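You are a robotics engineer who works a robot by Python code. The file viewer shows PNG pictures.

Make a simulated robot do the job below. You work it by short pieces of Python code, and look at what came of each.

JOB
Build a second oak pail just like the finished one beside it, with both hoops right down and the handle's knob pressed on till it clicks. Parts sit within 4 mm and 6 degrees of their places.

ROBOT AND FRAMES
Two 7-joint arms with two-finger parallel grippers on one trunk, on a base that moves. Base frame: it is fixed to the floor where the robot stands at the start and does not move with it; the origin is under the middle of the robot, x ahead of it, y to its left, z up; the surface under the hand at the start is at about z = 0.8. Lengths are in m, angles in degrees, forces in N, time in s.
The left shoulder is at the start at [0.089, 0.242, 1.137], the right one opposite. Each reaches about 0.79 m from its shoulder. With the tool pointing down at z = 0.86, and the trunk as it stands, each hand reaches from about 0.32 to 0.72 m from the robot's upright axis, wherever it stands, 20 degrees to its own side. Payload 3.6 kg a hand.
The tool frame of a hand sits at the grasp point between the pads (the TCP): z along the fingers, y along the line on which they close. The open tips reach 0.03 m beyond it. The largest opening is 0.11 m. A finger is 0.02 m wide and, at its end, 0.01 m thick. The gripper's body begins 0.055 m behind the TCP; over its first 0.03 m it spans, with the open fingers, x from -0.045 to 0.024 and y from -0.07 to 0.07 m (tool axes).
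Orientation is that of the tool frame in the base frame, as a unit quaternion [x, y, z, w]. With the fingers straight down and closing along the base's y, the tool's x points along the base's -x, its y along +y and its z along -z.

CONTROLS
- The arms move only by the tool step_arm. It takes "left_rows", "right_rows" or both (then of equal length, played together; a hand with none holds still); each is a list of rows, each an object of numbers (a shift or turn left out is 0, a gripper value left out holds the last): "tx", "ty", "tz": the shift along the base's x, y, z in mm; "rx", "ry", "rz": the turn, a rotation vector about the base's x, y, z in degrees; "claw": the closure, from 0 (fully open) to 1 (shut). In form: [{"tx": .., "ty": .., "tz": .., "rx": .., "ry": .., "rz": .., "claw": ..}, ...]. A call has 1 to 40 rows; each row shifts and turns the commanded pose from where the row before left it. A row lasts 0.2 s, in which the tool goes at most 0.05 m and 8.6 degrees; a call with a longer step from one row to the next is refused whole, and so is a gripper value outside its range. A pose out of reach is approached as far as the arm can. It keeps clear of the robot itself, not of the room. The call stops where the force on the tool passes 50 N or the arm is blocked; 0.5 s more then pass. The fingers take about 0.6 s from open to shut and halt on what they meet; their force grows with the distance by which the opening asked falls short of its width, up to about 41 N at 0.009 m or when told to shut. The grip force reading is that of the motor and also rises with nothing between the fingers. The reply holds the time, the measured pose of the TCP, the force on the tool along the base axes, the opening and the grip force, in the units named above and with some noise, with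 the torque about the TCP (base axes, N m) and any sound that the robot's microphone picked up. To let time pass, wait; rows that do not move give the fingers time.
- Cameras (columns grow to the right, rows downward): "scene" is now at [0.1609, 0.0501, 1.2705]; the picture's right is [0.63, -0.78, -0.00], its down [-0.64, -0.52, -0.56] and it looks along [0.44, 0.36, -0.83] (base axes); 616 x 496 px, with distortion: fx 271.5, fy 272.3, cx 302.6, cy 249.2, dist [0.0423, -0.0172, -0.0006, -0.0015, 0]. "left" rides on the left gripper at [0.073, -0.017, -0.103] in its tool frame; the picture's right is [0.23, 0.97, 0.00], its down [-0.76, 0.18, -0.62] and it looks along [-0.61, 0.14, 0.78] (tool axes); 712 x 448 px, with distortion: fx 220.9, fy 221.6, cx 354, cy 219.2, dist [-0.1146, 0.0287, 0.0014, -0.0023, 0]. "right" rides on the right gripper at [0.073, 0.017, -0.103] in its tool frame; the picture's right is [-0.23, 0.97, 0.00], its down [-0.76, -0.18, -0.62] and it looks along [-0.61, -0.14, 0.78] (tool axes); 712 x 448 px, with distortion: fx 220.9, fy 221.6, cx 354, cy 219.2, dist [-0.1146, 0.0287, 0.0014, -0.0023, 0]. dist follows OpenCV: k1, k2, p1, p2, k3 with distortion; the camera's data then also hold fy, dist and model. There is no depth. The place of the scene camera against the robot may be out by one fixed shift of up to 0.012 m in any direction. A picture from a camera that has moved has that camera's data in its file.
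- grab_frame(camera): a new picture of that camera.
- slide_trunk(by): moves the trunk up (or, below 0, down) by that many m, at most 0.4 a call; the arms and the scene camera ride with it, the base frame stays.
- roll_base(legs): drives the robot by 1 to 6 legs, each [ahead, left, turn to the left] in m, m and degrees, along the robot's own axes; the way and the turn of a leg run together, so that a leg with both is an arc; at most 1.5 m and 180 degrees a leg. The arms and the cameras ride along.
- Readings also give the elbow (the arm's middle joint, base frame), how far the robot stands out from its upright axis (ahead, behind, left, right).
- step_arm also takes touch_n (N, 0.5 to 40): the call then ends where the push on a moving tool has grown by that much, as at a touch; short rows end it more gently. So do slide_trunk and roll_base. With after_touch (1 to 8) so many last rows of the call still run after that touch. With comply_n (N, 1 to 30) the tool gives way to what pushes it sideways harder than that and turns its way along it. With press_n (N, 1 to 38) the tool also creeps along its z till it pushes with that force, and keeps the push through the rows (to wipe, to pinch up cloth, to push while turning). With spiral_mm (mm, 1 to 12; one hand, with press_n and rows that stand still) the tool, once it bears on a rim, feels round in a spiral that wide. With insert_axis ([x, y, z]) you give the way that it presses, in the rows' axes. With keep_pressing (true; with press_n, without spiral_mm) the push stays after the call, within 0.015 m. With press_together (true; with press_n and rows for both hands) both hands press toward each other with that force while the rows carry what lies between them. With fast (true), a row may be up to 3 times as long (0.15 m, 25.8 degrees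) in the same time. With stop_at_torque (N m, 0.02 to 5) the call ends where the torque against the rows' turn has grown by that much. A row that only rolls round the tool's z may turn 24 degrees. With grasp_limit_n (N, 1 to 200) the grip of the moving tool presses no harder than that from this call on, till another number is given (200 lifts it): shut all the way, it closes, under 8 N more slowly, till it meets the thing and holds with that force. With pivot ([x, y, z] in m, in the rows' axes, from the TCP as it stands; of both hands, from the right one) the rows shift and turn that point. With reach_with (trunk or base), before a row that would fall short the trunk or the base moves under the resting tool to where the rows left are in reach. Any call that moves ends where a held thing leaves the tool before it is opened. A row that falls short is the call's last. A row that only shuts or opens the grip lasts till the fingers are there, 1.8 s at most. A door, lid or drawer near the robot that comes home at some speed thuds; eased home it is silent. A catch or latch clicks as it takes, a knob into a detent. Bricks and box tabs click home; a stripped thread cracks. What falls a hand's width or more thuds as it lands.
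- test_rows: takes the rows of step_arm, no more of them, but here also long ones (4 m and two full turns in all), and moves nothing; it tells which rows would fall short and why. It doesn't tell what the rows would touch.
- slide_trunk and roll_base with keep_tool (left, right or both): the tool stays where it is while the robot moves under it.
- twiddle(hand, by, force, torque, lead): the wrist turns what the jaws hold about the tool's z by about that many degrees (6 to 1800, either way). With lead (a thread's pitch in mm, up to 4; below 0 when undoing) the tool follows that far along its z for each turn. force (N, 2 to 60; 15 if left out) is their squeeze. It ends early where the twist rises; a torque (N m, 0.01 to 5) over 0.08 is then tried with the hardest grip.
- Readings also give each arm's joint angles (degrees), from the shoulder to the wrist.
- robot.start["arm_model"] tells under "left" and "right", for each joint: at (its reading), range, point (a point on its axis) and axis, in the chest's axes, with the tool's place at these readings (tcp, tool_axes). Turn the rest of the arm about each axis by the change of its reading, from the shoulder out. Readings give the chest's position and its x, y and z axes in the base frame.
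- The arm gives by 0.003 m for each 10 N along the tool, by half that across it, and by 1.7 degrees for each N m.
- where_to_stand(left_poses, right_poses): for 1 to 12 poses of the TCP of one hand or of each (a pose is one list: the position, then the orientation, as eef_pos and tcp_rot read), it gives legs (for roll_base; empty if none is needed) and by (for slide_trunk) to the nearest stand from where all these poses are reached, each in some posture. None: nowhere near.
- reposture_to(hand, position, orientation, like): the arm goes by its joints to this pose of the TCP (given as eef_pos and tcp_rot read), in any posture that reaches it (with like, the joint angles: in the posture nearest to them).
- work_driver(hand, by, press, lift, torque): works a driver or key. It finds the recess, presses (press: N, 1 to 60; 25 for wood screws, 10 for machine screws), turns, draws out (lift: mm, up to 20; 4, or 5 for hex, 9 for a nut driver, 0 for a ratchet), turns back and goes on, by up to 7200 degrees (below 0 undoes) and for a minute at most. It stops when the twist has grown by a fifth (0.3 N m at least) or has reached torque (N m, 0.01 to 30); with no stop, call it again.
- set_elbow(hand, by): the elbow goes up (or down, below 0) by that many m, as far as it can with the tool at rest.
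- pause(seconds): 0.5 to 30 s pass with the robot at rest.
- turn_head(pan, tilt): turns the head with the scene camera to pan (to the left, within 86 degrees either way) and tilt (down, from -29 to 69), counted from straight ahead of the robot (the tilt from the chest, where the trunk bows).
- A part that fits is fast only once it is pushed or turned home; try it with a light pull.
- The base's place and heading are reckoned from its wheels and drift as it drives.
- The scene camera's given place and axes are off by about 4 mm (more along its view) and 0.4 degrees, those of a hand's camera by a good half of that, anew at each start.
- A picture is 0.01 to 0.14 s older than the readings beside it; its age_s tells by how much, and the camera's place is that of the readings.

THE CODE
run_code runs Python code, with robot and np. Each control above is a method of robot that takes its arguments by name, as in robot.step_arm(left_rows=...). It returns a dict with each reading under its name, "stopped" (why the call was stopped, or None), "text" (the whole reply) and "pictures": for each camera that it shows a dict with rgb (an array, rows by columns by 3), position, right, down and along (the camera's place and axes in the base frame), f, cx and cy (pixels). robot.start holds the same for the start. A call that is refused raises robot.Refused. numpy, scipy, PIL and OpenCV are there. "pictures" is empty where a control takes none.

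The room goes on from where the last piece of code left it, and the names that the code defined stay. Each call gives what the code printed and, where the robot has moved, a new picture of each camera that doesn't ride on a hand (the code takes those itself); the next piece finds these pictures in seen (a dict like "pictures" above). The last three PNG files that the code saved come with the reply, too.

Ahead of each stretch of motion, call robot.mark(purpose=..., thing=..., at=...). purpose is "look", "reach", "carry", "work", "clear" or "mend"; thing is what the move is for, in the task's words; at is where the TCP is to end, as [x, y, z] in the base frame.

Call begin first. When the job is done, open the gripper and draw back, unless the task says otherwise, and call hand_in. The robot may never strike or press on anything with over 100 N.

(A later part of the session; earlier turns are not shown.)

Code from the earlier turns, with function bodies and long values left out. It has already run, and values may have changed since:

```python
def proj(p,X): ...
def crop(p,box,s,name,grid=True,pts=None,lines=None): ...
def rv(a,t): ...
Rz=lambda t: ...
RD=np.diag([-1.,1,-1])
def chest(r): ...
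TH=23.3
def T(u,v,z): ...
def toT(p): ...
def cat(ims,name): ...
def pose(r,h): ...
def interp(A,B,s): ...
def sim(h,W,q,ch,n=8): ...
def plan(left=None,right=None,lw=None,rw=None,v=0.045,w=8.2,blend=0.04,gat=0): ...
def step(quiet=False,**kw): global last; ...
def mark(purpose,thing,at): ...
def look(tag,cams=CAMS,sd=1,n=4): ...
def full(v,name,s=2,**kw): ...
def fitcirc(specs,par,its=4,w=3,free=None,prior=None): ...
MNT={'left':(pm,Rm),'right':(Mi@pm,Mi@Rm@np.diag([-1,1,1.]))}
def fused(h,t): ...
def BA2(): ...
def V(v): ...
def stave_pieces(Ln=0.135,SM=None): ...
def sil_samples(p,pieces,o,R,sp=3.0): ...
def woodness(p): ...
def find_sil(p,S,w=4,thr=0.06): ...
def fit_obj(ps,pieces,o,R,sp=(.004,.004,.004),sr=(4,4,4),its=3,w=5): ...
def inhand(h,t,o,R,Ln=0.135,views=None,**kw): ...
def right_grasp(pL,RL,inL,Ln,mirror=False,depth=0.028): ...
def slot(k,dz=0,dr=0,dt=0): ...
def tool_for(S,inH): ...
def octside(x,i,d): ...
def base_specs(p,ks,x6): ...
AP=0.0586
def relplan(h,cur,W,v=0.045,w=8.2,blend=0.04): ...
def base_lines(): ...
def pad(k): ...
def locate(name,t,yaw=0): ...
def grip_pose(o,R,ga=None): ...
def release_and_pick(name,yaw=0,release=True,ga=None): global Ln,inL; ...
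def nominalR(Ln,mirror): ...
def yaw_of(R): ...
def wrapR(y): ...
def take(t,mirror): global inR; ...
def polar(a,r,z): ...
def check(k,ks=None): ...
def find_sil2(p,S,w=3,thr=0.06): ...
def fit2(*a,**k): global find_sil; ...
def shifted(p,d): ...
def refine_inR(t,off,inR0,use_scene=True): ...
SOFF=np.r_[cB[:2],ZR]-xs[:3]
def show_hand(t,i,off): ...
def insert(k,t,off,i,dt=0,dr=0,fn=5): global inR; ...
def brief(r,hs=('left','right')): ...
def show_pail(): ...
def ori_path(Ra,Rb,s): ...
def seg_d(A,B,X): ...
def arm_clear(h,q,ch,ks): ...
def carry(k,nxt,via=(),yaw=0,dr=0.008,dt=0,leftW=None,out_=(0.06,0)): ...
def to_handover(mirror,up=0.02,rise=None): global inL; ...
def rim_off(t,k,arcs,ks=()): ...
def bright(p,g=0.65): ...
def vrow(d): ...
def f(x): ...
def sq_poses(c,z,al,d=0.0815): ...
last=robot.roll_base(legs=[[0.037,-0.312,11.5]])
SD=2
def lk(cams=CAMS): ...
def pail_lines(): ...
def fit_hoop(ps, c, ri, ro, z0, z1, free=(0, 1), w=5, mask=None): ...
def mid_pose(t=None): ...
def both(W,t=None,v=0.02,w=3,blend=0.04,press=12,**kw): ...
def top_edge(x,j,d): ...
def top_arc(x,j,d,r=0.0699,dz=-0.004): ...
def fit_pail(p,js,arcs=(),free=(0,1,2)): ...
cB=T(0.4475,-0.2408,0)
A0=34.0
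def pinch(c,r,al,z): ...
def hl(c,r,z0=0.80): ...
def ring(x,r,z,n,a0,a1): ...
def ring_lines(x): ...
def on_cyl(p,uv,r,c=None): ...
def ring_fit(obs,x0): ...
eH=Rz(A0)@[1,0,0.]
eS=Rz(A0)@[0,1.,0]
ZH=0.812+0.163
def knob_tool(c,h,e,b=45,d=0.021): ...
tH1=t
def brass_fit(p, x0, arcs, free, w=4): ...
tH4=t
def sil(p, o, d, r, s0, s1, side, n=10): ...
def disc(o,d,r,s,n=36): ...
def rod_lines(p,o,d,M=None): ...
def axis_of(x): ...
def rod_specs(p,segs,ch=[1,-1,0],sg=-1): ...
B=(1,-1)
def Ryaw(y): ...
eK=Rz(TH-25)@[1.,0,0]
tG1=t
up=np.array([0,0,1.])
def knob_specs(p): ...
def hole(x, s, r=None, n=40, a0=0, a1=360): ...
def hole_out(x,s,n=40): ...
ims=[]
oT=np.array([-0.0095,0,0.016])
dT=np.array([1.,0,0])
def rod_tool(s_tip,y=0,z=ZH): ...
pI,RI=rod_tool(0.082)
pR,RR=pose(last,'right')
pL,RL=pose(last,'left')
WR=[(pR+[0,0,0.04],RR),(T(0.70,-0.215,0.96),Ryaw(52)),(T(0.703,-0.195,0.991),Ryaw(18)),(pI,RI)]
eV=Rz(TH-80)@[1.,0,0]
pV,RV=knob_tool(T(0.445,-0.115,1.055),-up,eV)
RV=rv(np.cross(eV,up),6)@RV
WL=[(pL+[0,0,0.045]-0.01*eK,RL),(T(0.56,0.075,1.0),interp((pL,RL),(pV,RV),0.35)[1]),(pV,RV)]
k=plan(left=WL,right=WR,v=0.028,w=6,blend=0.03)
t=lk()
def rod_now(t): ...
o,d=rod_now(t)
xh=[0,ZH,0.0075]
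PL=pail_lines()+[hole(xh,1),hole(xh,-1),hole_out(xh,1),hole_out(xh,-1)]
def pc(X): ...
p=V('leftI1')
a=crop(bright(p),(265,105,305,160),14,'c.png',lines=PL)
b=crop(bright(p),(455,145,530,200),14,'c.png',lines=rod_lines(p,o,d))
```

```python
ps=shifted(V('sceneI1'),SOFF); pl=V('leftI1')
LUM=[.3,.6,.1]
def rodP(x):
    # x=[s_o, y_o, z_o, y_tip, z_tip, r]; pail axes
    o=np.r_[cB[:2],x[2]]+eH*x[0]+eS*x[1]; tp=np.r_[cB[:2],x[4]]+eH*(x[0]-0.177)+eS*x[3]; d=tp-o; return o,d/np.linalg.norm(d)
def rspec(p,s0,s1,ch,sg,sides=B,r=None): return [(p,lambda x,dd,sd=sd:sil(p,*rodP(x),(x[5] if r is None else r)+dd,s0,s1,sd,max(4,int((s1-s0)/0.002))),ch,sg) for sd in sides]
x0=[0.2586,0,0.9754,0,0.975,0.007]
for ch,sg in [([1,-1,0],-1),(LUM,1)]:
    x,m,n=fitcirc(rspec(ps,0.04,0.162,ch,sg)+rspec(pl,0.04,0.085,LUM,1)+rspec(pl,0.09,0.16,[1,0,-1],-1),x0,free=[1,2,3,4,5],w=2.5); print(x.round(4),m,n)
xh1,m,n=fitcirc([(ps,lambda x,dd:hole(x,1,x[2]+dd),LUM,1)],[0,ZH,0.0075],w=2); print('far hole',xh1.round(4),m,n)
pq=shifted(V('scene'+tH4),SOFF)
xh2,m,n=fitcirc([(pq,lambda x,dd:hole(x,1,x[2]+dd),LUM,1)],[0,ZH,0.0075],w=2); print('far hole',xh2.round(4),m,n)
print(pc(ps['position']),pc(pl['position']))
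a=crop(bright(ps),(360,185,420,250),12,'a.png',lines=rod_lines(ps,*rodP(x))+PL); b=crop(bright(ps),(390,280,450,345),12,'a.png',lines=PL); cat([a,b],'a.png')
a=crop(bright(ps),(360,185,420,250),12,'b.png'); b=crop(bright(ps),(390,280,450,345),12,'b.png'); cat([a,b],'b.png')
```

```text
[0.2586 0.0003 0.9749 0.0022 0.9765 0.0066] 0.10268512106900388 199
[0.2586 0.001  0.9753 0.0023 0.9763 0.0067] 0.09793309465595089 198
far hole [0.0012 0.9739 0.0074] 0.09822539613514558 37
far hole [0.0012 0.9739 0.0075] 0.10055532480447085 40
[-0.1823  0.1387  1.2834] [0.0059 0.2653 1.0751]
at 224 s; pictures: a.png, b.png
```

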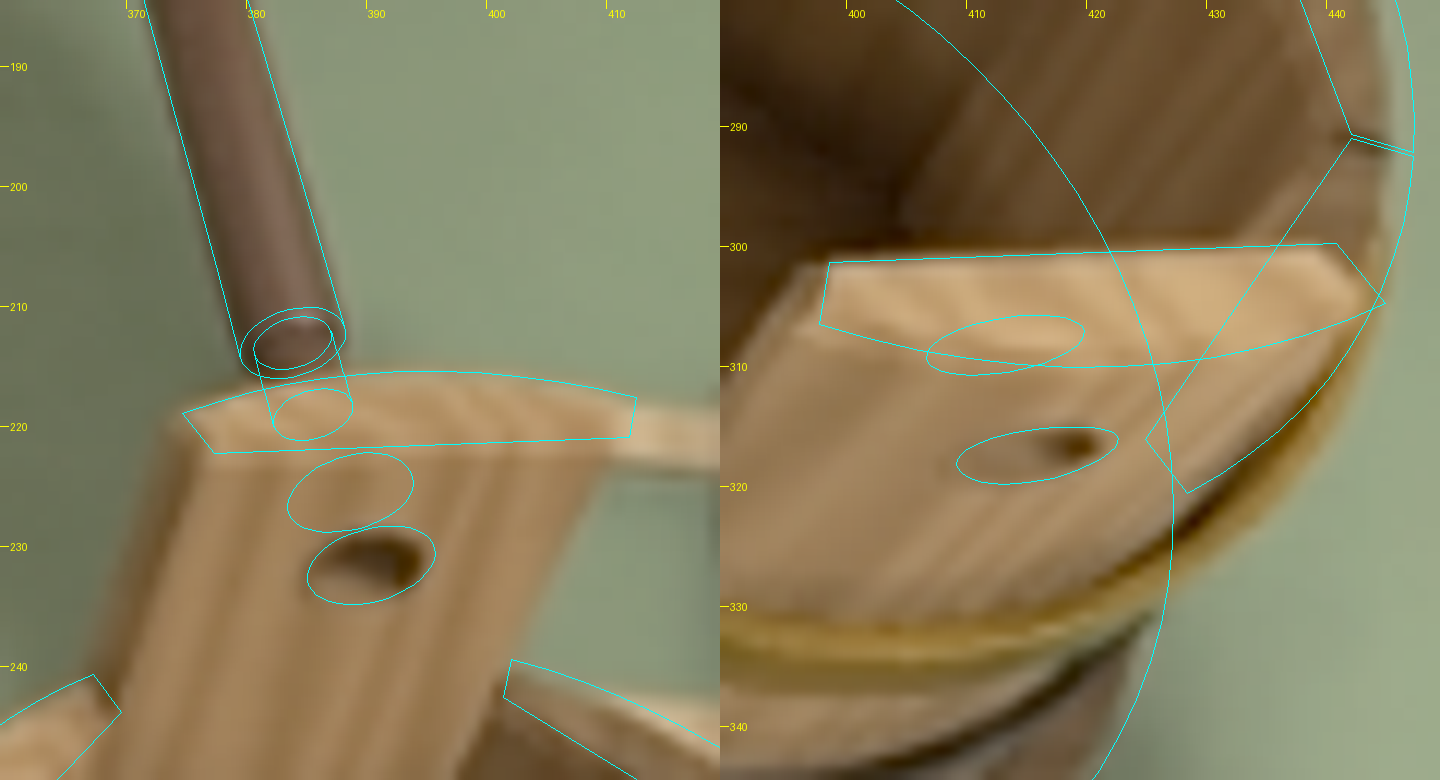

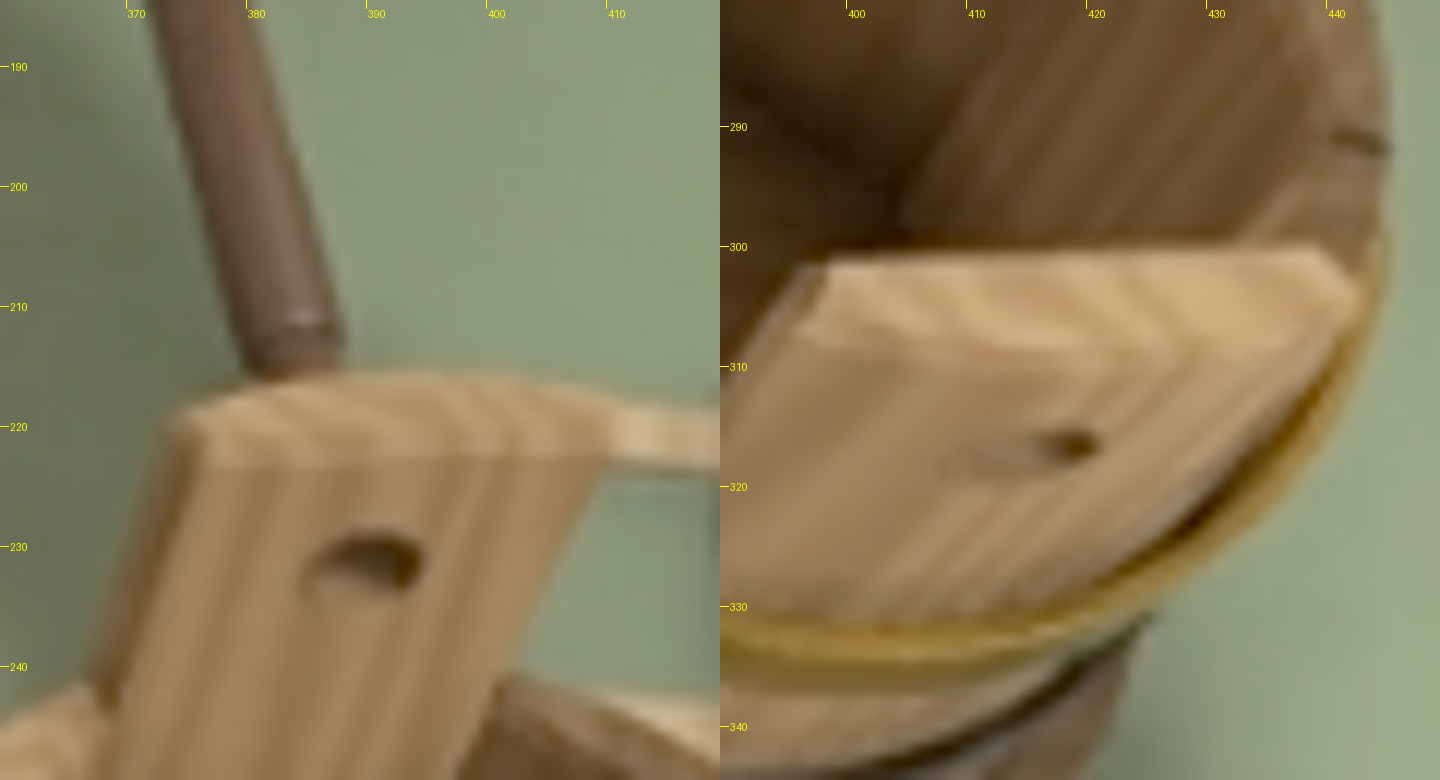

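```python
rows=[vrow(-eH*s) for s in [4,4,2,2,3,3,2,2,1.5,1.5,1.5,2]]
for i in range(20):
    r=vrow(-eH*5+eS*0.045+up*(-0.02)); r['rz']=0.3/20; rows.append(r)
mark('carry','handle',rod_tool(-0.047)[0])
step(right_rows=rows,touch_n=2.5)
t=lk(); tI2=t
o,d=rod_now(t); print(pc(o),pc(o+d*0.177))
pl=V('left'+t); ps=shifted(V('scene'+t),SOFF)
crop(bright(pl),(260,100,450,190),7,'a.png',lines=rod_lines(pl,o,d)+PL)
crop(bright(ps),(340,170,460,340),6,'b.png',lines=rod_lines(ps,o,d)+PL)
p=V('right'+t); crop(bright(p),(200,0,480,270),4,'c.png',lines=rod_lines(p,o,d)+PL)
```

```text
t 226.9 stopped: stopped in row 12 (right hand): the force on the tool changed by as much as was asked; the []
  left T [ 0.4439 -0.1006  1.068 ] F [0.5, -0.3, -0.3] M [0.01, 0.04, -0.02] w 0.0245 41.2 q [103, 54, -81, 138, 108, -53, 20]
  right T [ 0.6675 -0.1974  0.9913] F [0.9, 1.3, 0.0] M [0.0, 0.01, -0.01] w 0.0244 40.9 q [113, 7, -105, 60, 139, -102, 71]
[0.2342 0.0017 0.975 ] [0.0572 0.0012 0.9751]
at 227 s; pictures: scene, a.png, b.png, c.png
```

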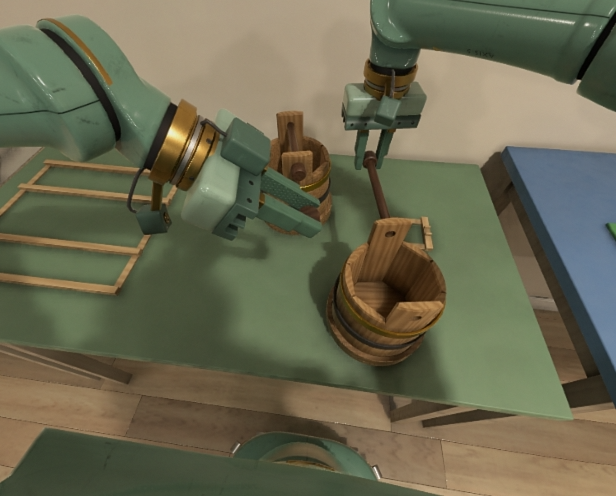

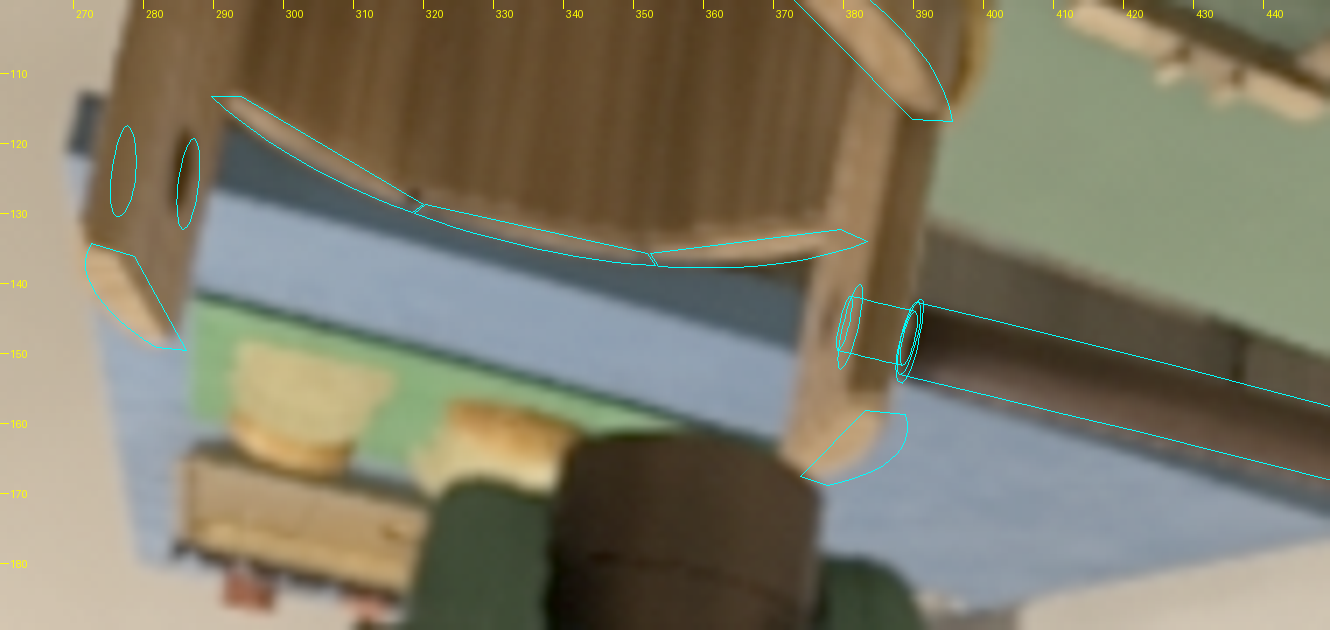

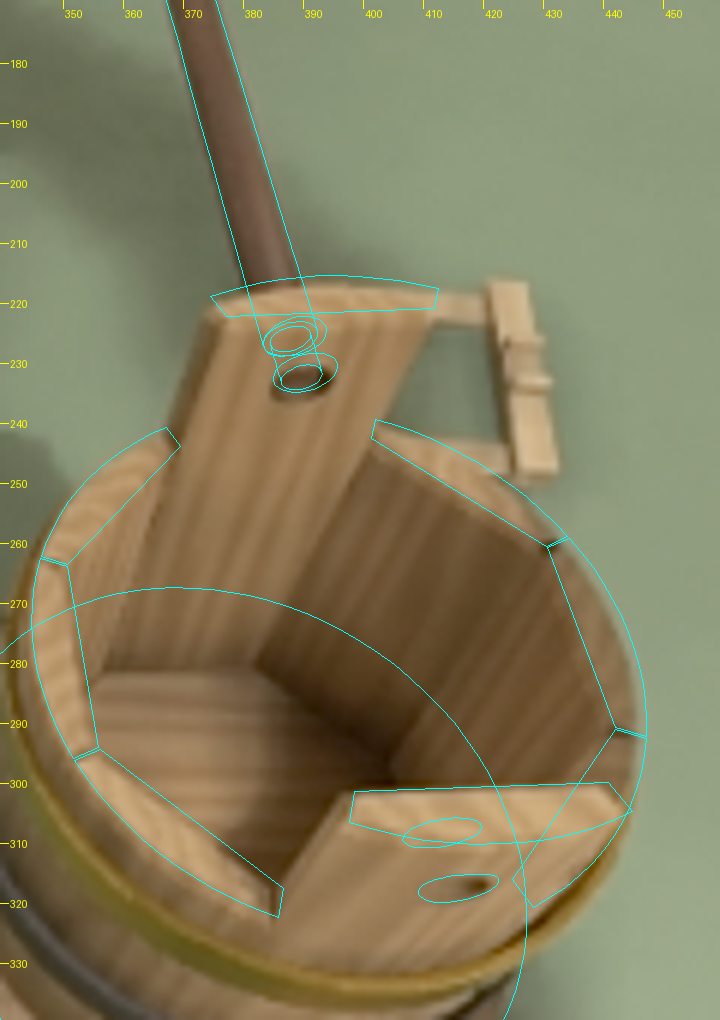

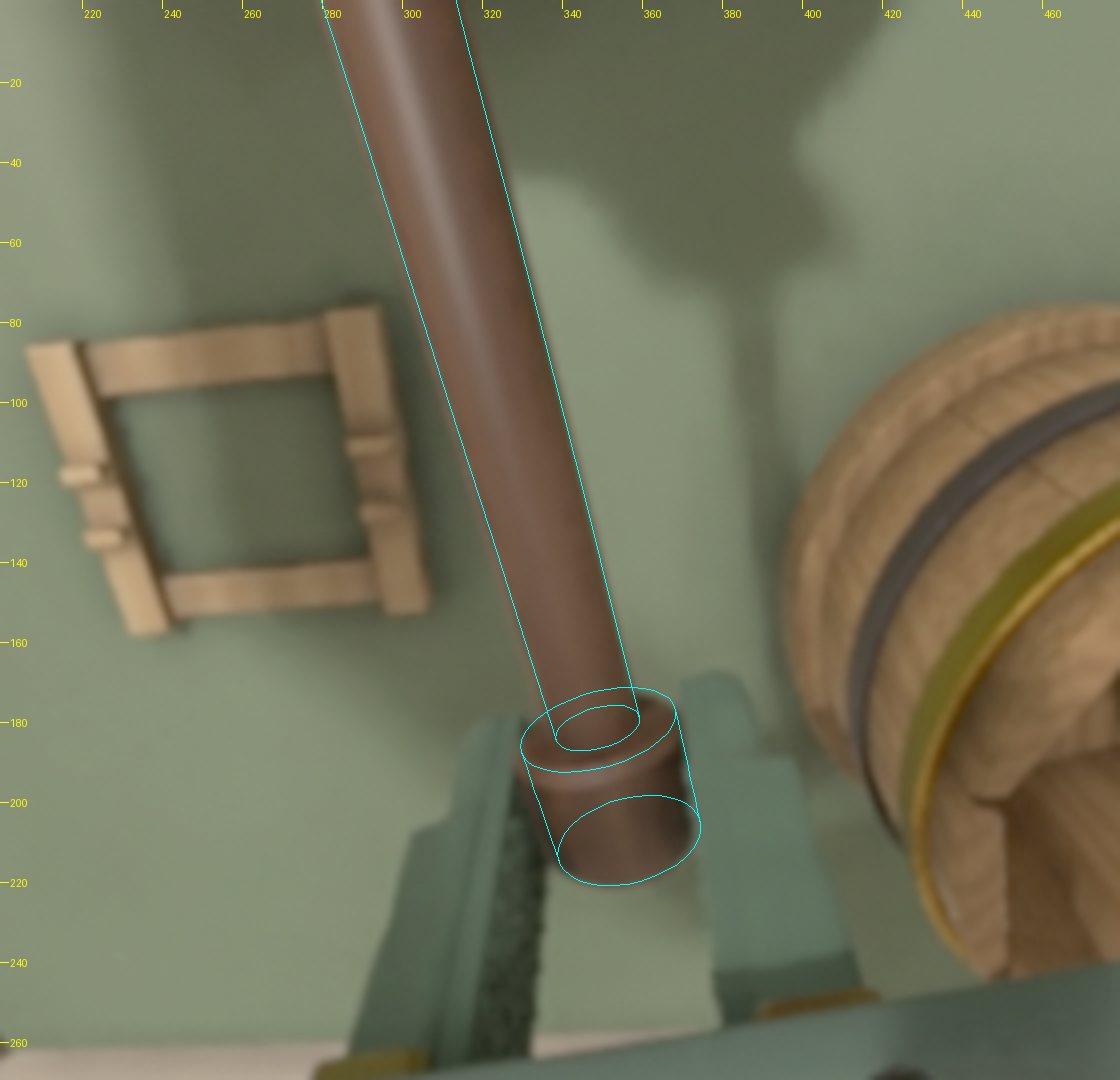

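```python
look('I2',['left','scene'],SD,n=8)
ps=shifted(V('sceneI2'),SOFF); pl=V('leftI2')
def ms(y,z): return round((0.912*y-0.41*(z-ZH))*1000,2),round((-0.353*y+0.935*(z-ZH))*1000,2)
x0=[0.2342,0.001,0.975,0.002,0.975,0.0067]
for ch,sg in [([1,-1,0],-1),(LUM,1)]:
    x,m,n=fitcirc(rspec(ps,0.04,0.145,ch,sg)+rspec(pl,0.035,0.06,LUM,1)+rspec(pl,0.07,0.155,[1,0,-1],-1),x0,free=[1,2,3,4,5],w=2.5); print(x.round(4),m,n,ms(x[1],x[2]),ms(x[3],x[4]))
def holeS(x,s,r,n=40): return hole(x,s,r,n)+eH*x[3]
xh1,m,n=fitcirc([(ps,lambda x,dd:holeS(x,1,x[2]+dd),LUM,1)],[0.001,0.9739,0.0075,-0.002],free=[0,2,3],w=2); print('far hole',xh1.round(4),m,n,ms(xh1[0],xh1[1]))
a=crop(bright(ps),(368,200,412,250),16,'a.png'); b=crop(bright(ps),(368,200,412,250),16,'a.png',lines=rod_lines(ps,*rodP(x))+[holeS(xh1,1,xh1[2])]); cat([a,b],'a.png')
a=crop(bright(pl),(365,125,410,175),16,'b.png'); b=crop(bright(pl),(365,125,410,175),16,'b.png',lines=rod_lines(pl,*rodP(x))+[holeS([0,ZH,0,xh1[3]],1,xh1[2])]); cat([a,b],'b.png')
print(last['text'])
```

```text
[0.2342 0.0016 0.976  0.003  0.9777 0.0066] 0.10528661088960804 170 (np.float64(1.01), np.float64(0.39)) (np.float64(1.6), np.float64(1.46))
[0.2342 0.0022 0.9763 0.0032 0.9775 0.0067] 0.10017865884343893 170 (np.float64(1.48), np.float64(0.43)) (np.float64(1.85), np.float64(1.26))
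far hole [ 0.0013  0.9739  0.0074 -0.0029] 0.08366217652571739 40 (np.float64(1.67), np.float64(-1.5))
t: 226.9
left_eef_pos: [0.4475, 0.0832, 1.068]
left_tcp_rot: [0.43, 0.793, -0.203, 0.382]
left_ft_force: [0.5, -0.3, -0.3]
left_torque: [0.01, 0.04, -0.02]
left_grip_width: 0.0245
left_gripper_force: 41.2
left_joint angles: [103.1, 53.9, -80.6, 137.5, 108.2, -53.1, 19.6]
left_elbow: [0.2006, 0.4398, 1.1499]
right_eef_pos: [0.6912, 0.0827, 0.9913]
right_tcp_rot: [-0.294, 0.956, 0.001, 0.0]
right_ft_force: [0.9, 1.3, 0.0]
right_torque: [0.0, 0.01, -0.01]
right_grip_width: 0.0244
right_gripper_force: 40.9
right_joint angles: [113.3, 6.9, -104.9, 59.5, 139.4, -102.4, 71.4]
right_elbow: [0.5829, -0.1863, 1.2004]
right joints allow a turn about the tool's z of: [120.0, -270.0]
trunk travel left (down, up): [-0.256, 0.508]
robot x, y, heading: [0.1196, -0.1137, 23.1]
stands out: [0.656, 0.312, 0.543, 0.326]
chest position: [0.1844, -0.0858, 1.1425]
chest axes: [[0.9005, 0.3906, -0.191], [-0.3979, 0.9174, -0.0001], [0.1752, 0.0761, 0.9816]]
head pan, tilt: [8.0, 55.1]
stopped in row 12 (right hand): the force on the tool changed by as much as was asked; the commanded pose now lies on the row's line, as far along as the tool got
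at 227 s; pictures: a.png, b.png
```

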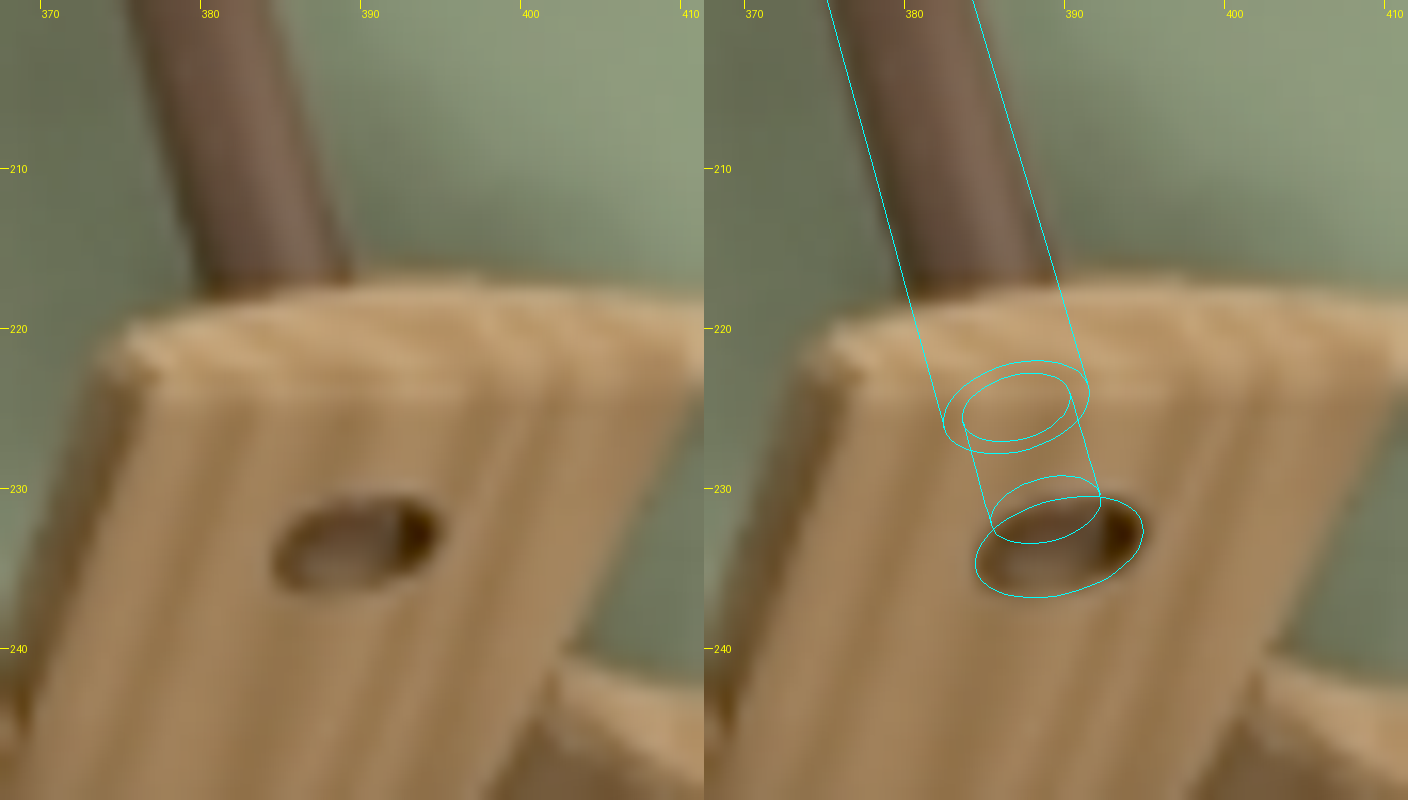

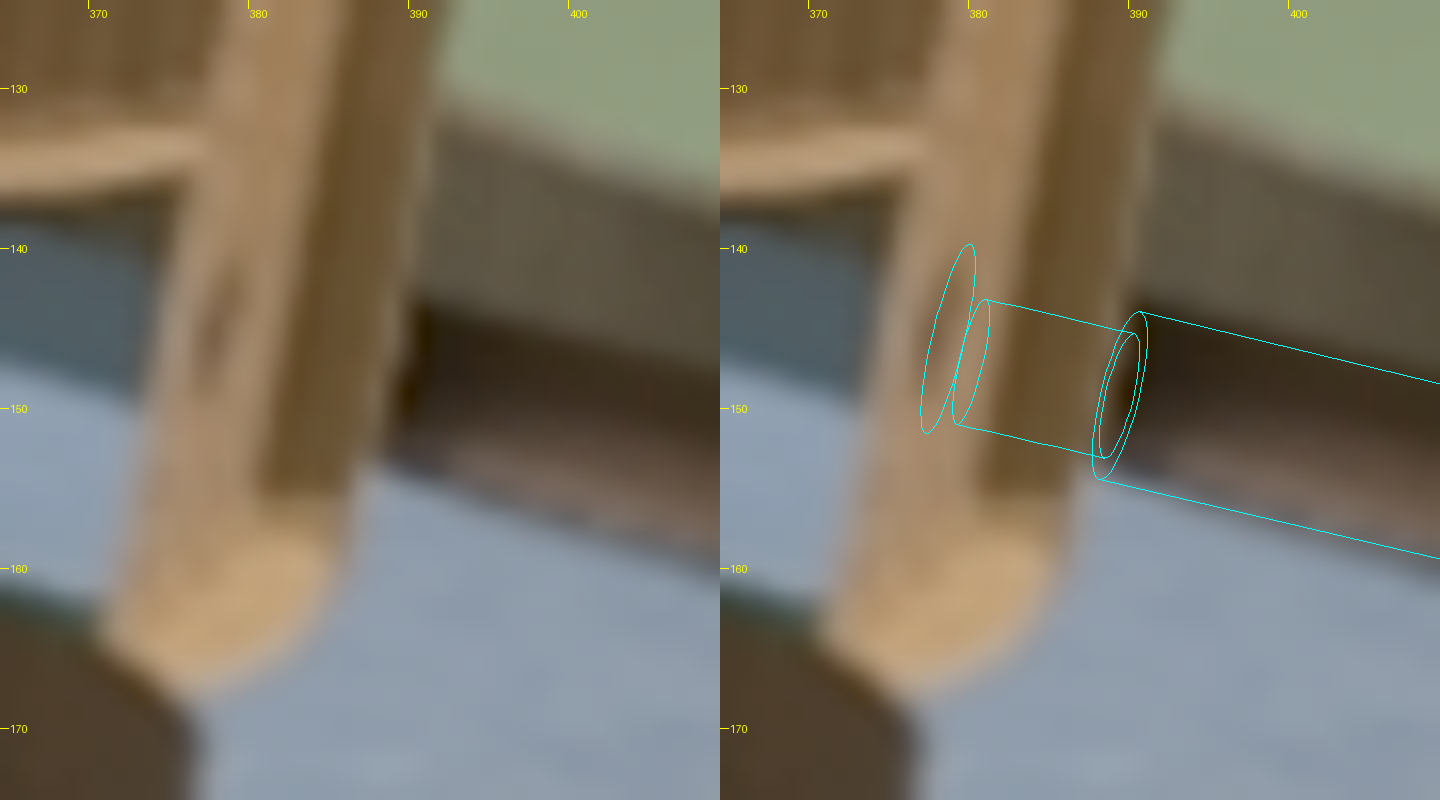

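```python
rows=[vrow(eH*0.8-eS*0.9-up*1.2)]+[vrow(-eH*s) for s in [0.8,1.2,1.5,1.5,2,3]]
for i in range(19):
    r=vrow(-eH*5+eS*0.04); r['rz']=0.27/19; rows.append(r)
step(right_rows=rows,touch_n=2.5)
def rod_show(t):
    global pl,ps
    o,d=rod_now(t); print(pc(o),pc(o+d*0.177))
    pl=V('left'+t); ps=shifted(V('scene'+t),SOFF)
    crop(bright(pl),(260,100,450,190),7,'a.png',lines=rod_lines(pl,o,d)+PL)
    crop(bright(ps),(340,170,460,340),6,'b.png',lines=rod_lines(ps,o,d)+PL)
    p=V('right'+t); crop(bright(p),(200,0,480,270),4,'c.png',lines=rod_lines(p,o,d)+PL)
    return o,d
t=lk(); tI3=t; o,d=rod_show(t)
```

```text
t 232.7 stopped:  []
  left T [ 0.4438 -0.1006  1.068 ] F [-0.7, 0.0, 0.1] M [0.01, -0.01, 0.04] w 0.0245 41.7 q [103, 54, -81, 138, 108, -53, 20]
  right T [ 0.5635 -0.2185  0.9892] F [0.0, -0.2, 0.1] M [0.04, -0.01, 0.06] w 0.0244 41.1 q [120, 21, -107, 96, 135, -94, 88]
[0.1276 0.0005 0.973 ] [-0.0494  0.      0.9729]
at 233 s; pictures: scene, a.png, b.png, c.png
```

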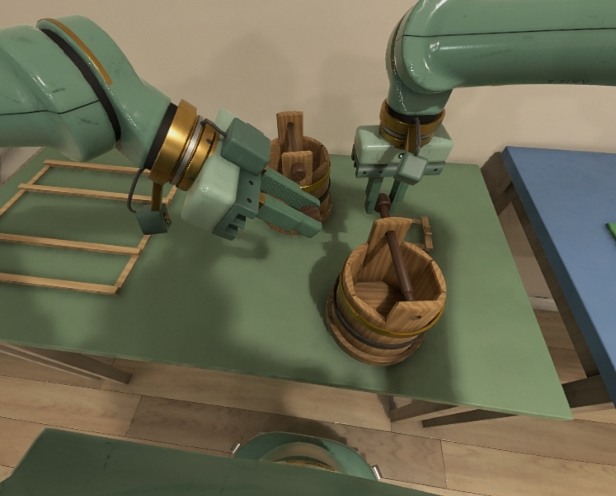

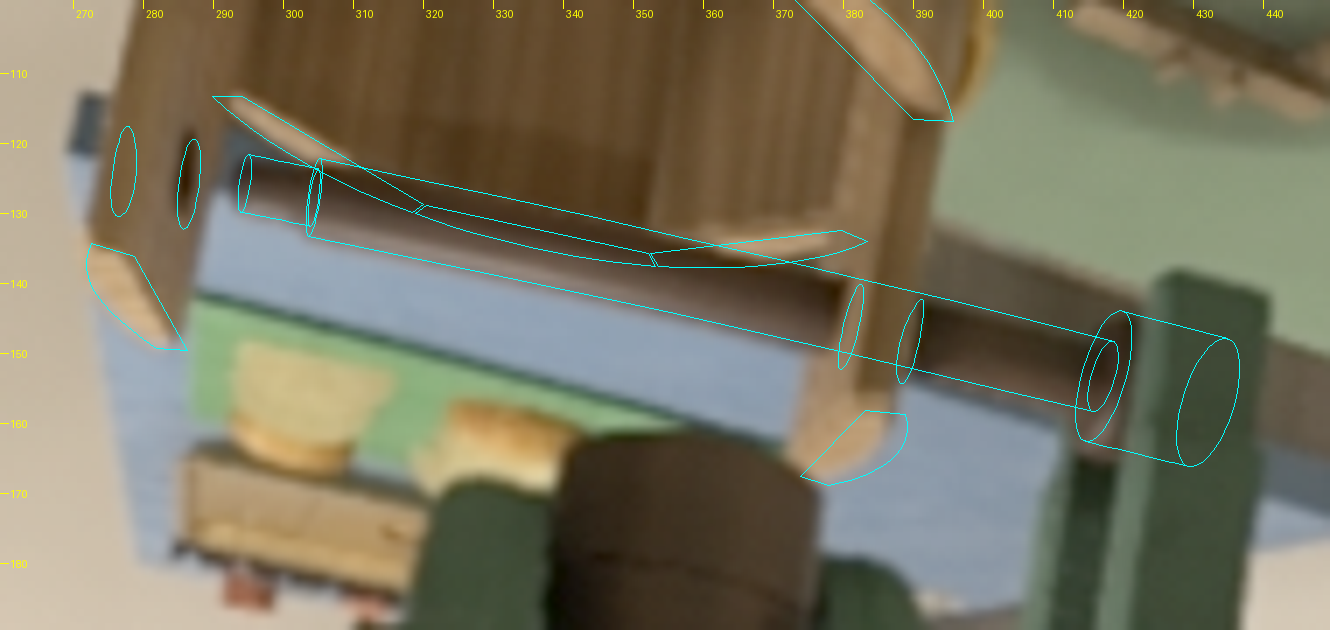

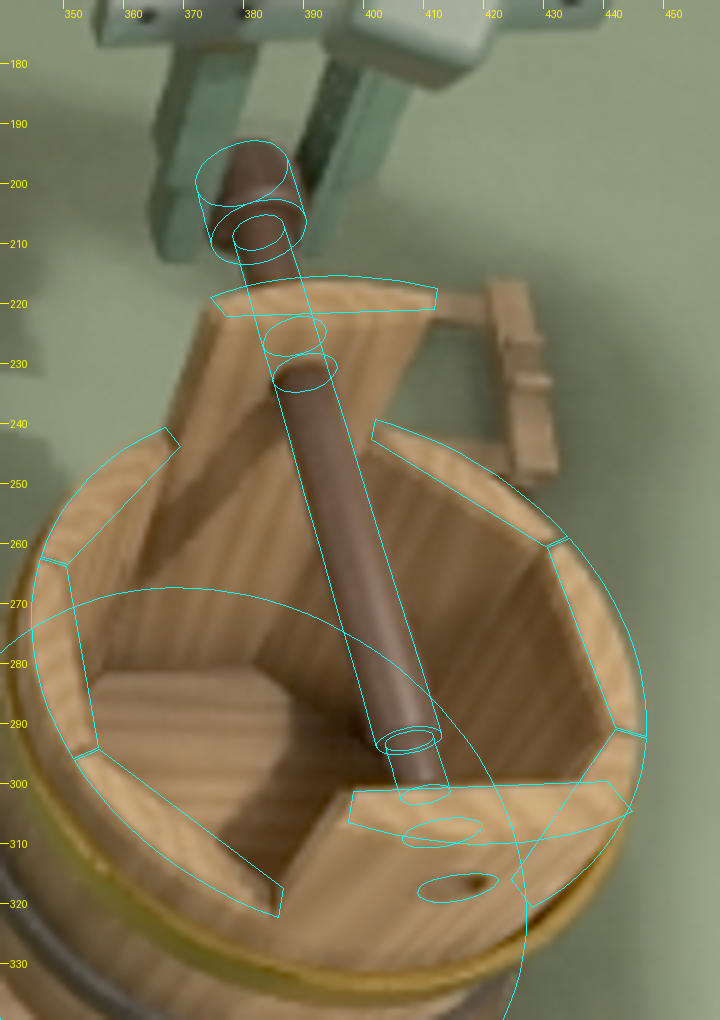

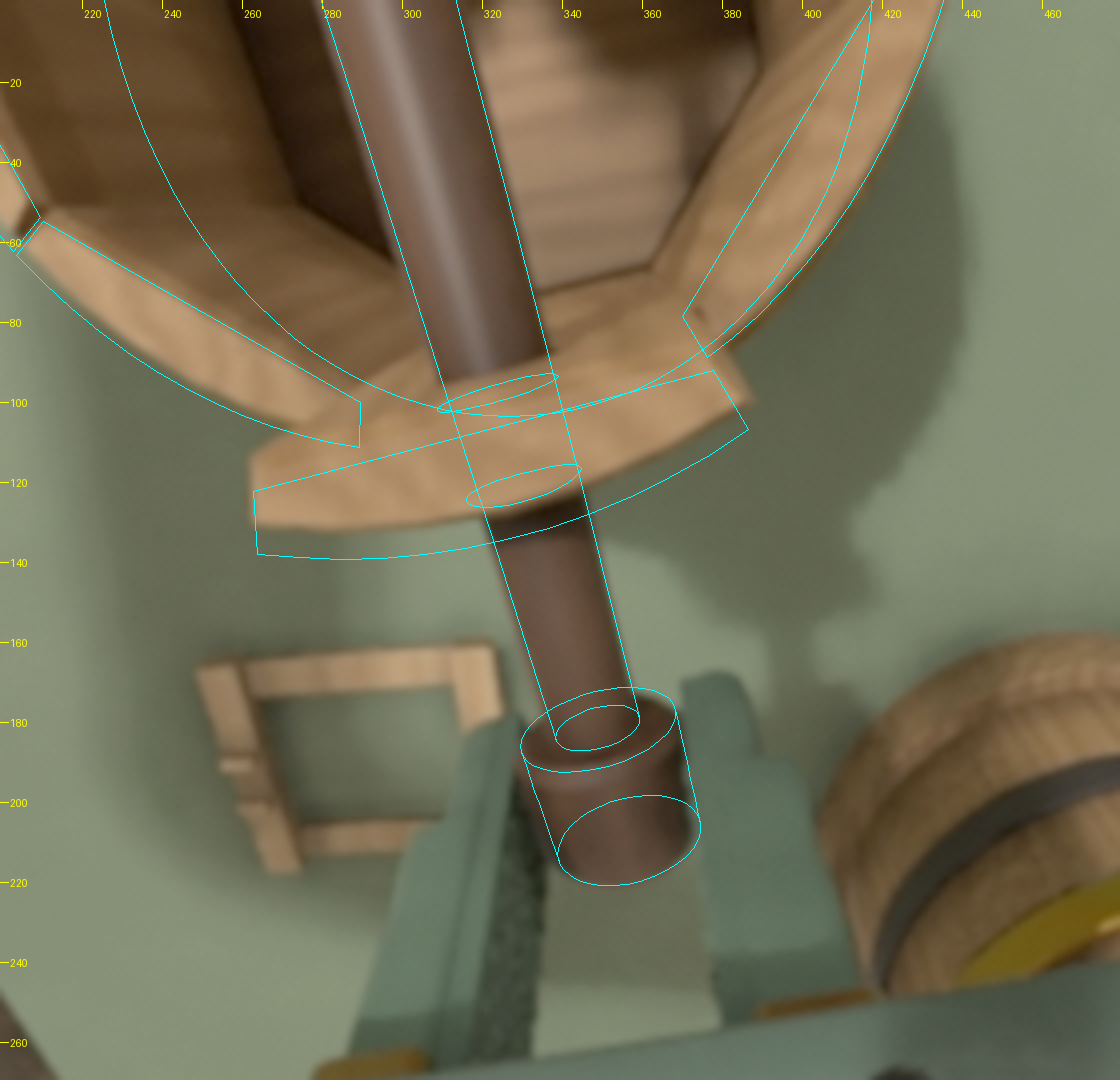

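```python
look('I3',['left','scene'],SD,n=8)
ps=shifted(V('sceneI3'),SOFF); pl=V('leftI3')
x0=[0.1276,0.0005,0.973,0.001,0.973,0.0067]
for sd in B: print(sd,proj(pl,sil(pl,*rodP(x0),0.0067,0.15,0.16,sd,2)).round(1))
x,m,n=fitcirc(rspec(ps,0.075,0.16,[1,0,-1],1)+rspec(pl,0.085,0.16,LUM,1),x0,free=[1,2,3,4],w=2); print(x.round(4),m,n,ms(x[1],x[2]),ms(x[3],x[4]))
xh2,m,n=fitcirc([(pl,lambda x,dd:holeS(x,-1,x[2]+dd),LUM,1)],[0.001,0.974,0.0075,-0.0005],free=[1,2,3],w=2); print('near hole',xh2.round(4),m,n,ms(xh2[0],xh2[1]))
a=crop(bright(ps),(390,270,450,330),12,'a.png'); b=crop(bright(ps),(390,270,450,330),12,'a.png',lines=rod_lines(ps,*rodP(x))+[hole_out([0.0012,0.9739,0.0075],-1)]); cat([a,b],'a.png')
a=crop(bright(pl),(268,105,328,155),12,'b.png'); b=crop(bright(pl),(268,105,328,155),12,'b.png',lines=rod_lines(pl,*rodP(x))+[holeS(xh2,-1,xh2[2])]); cat([a,b],'b.png')
```

```text
1 [[317.7 124.4]
 [309.3 122.6]]
-1 [[315.8 135.7]
 [307.6 134. ]]
[0.1276 0.0005 0.9744 0.002  0.9744 0.0067] 0.10946952342577176 116 (np.float64(0.69), np.float64(-0.7)) (np.float64(2.07), np.float64(-1.29))
near hole [ 0.001   0.9735  0.0073 -0.0007] 0.1254707527585272 40 (np.float64(1.53), np.float64(-1.76))
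at 233 s; pictures: a.png, b.png
```

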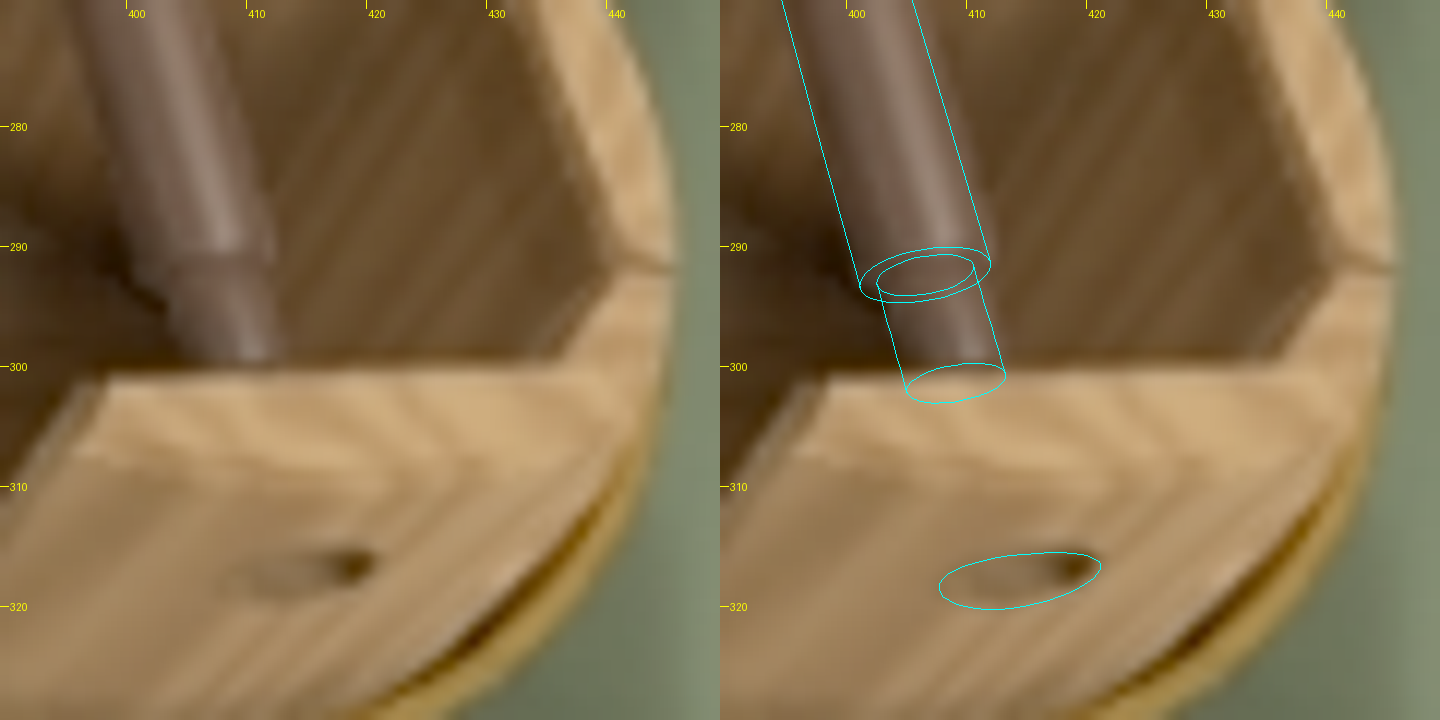

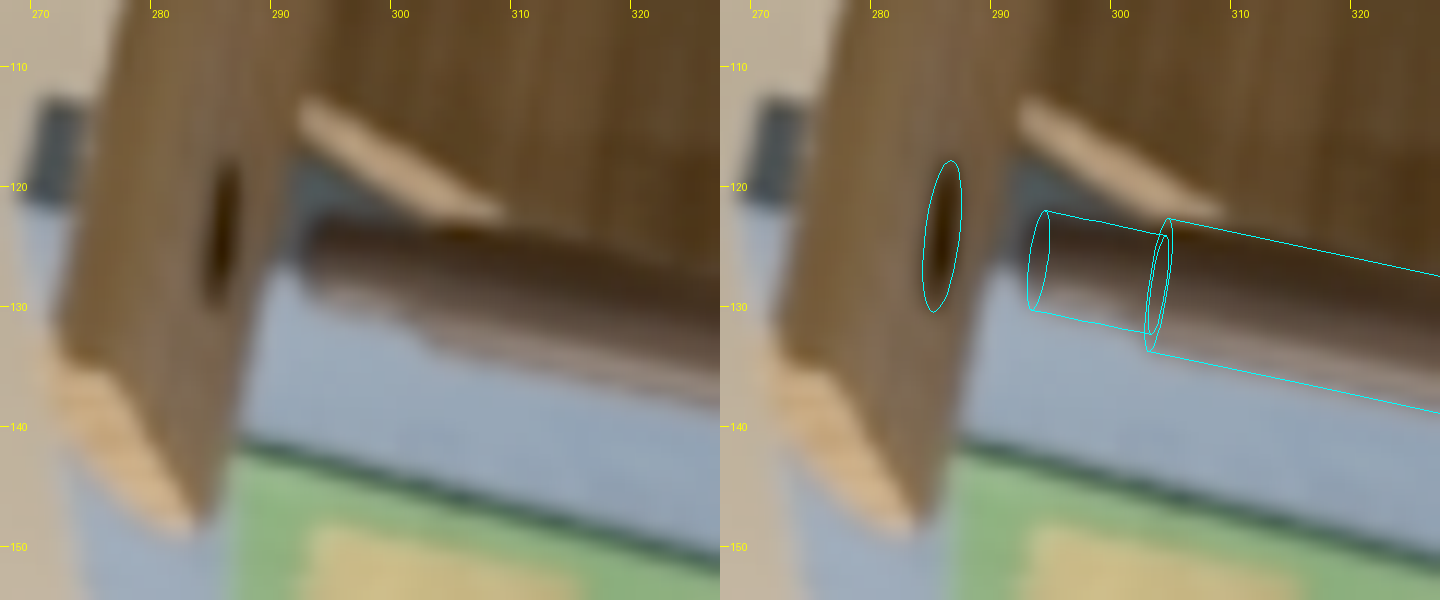

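```python
rows=[vrow(-eH*s) for s in [3,3,2,2,3,3,2,1.5,1.2,1.2,1.2,1.5,2,3,3,2,1.4]]
w=0.5*up-0.22*eS
for i in range(2):
    r=vrow(-eH*3+(eS*0.49-up*0.2)/2); r.update(rx=w[0]/2,ry=w[1]/2,rz=w[2]/2); rows[i]=r
mark('carry','handle',rod_tool(-0.0855,z=0.9735)[0])
step(right_rows=rows,touch_n=2.5)
t=lk(); tI4=t; o,d=rod_show(t)
```

```text
t 236.4 stopped:  []
  left T [ 0.4437 -0.1006  1.068 ] F [-0.7, 0.6, -1.3] M [0.0, 0.01, -0.02] w 0.0245 40.7 q [103, 54, -81, 138, 108, -53, 20]
  right T [ 0.5303 -0.2244  0.9887] F [0.0, -1.0, 0.0] M [0.02, -0.02, 0.01] w 0.0244 40.7 q [122, 24, -107, 105, 134, -92, 92]
[0.0935 0.0013 0.973 ] [-0.0834 -0.0005  0.9729]
at 236 s; pictures: scene, a.png, b.png, c.png
```

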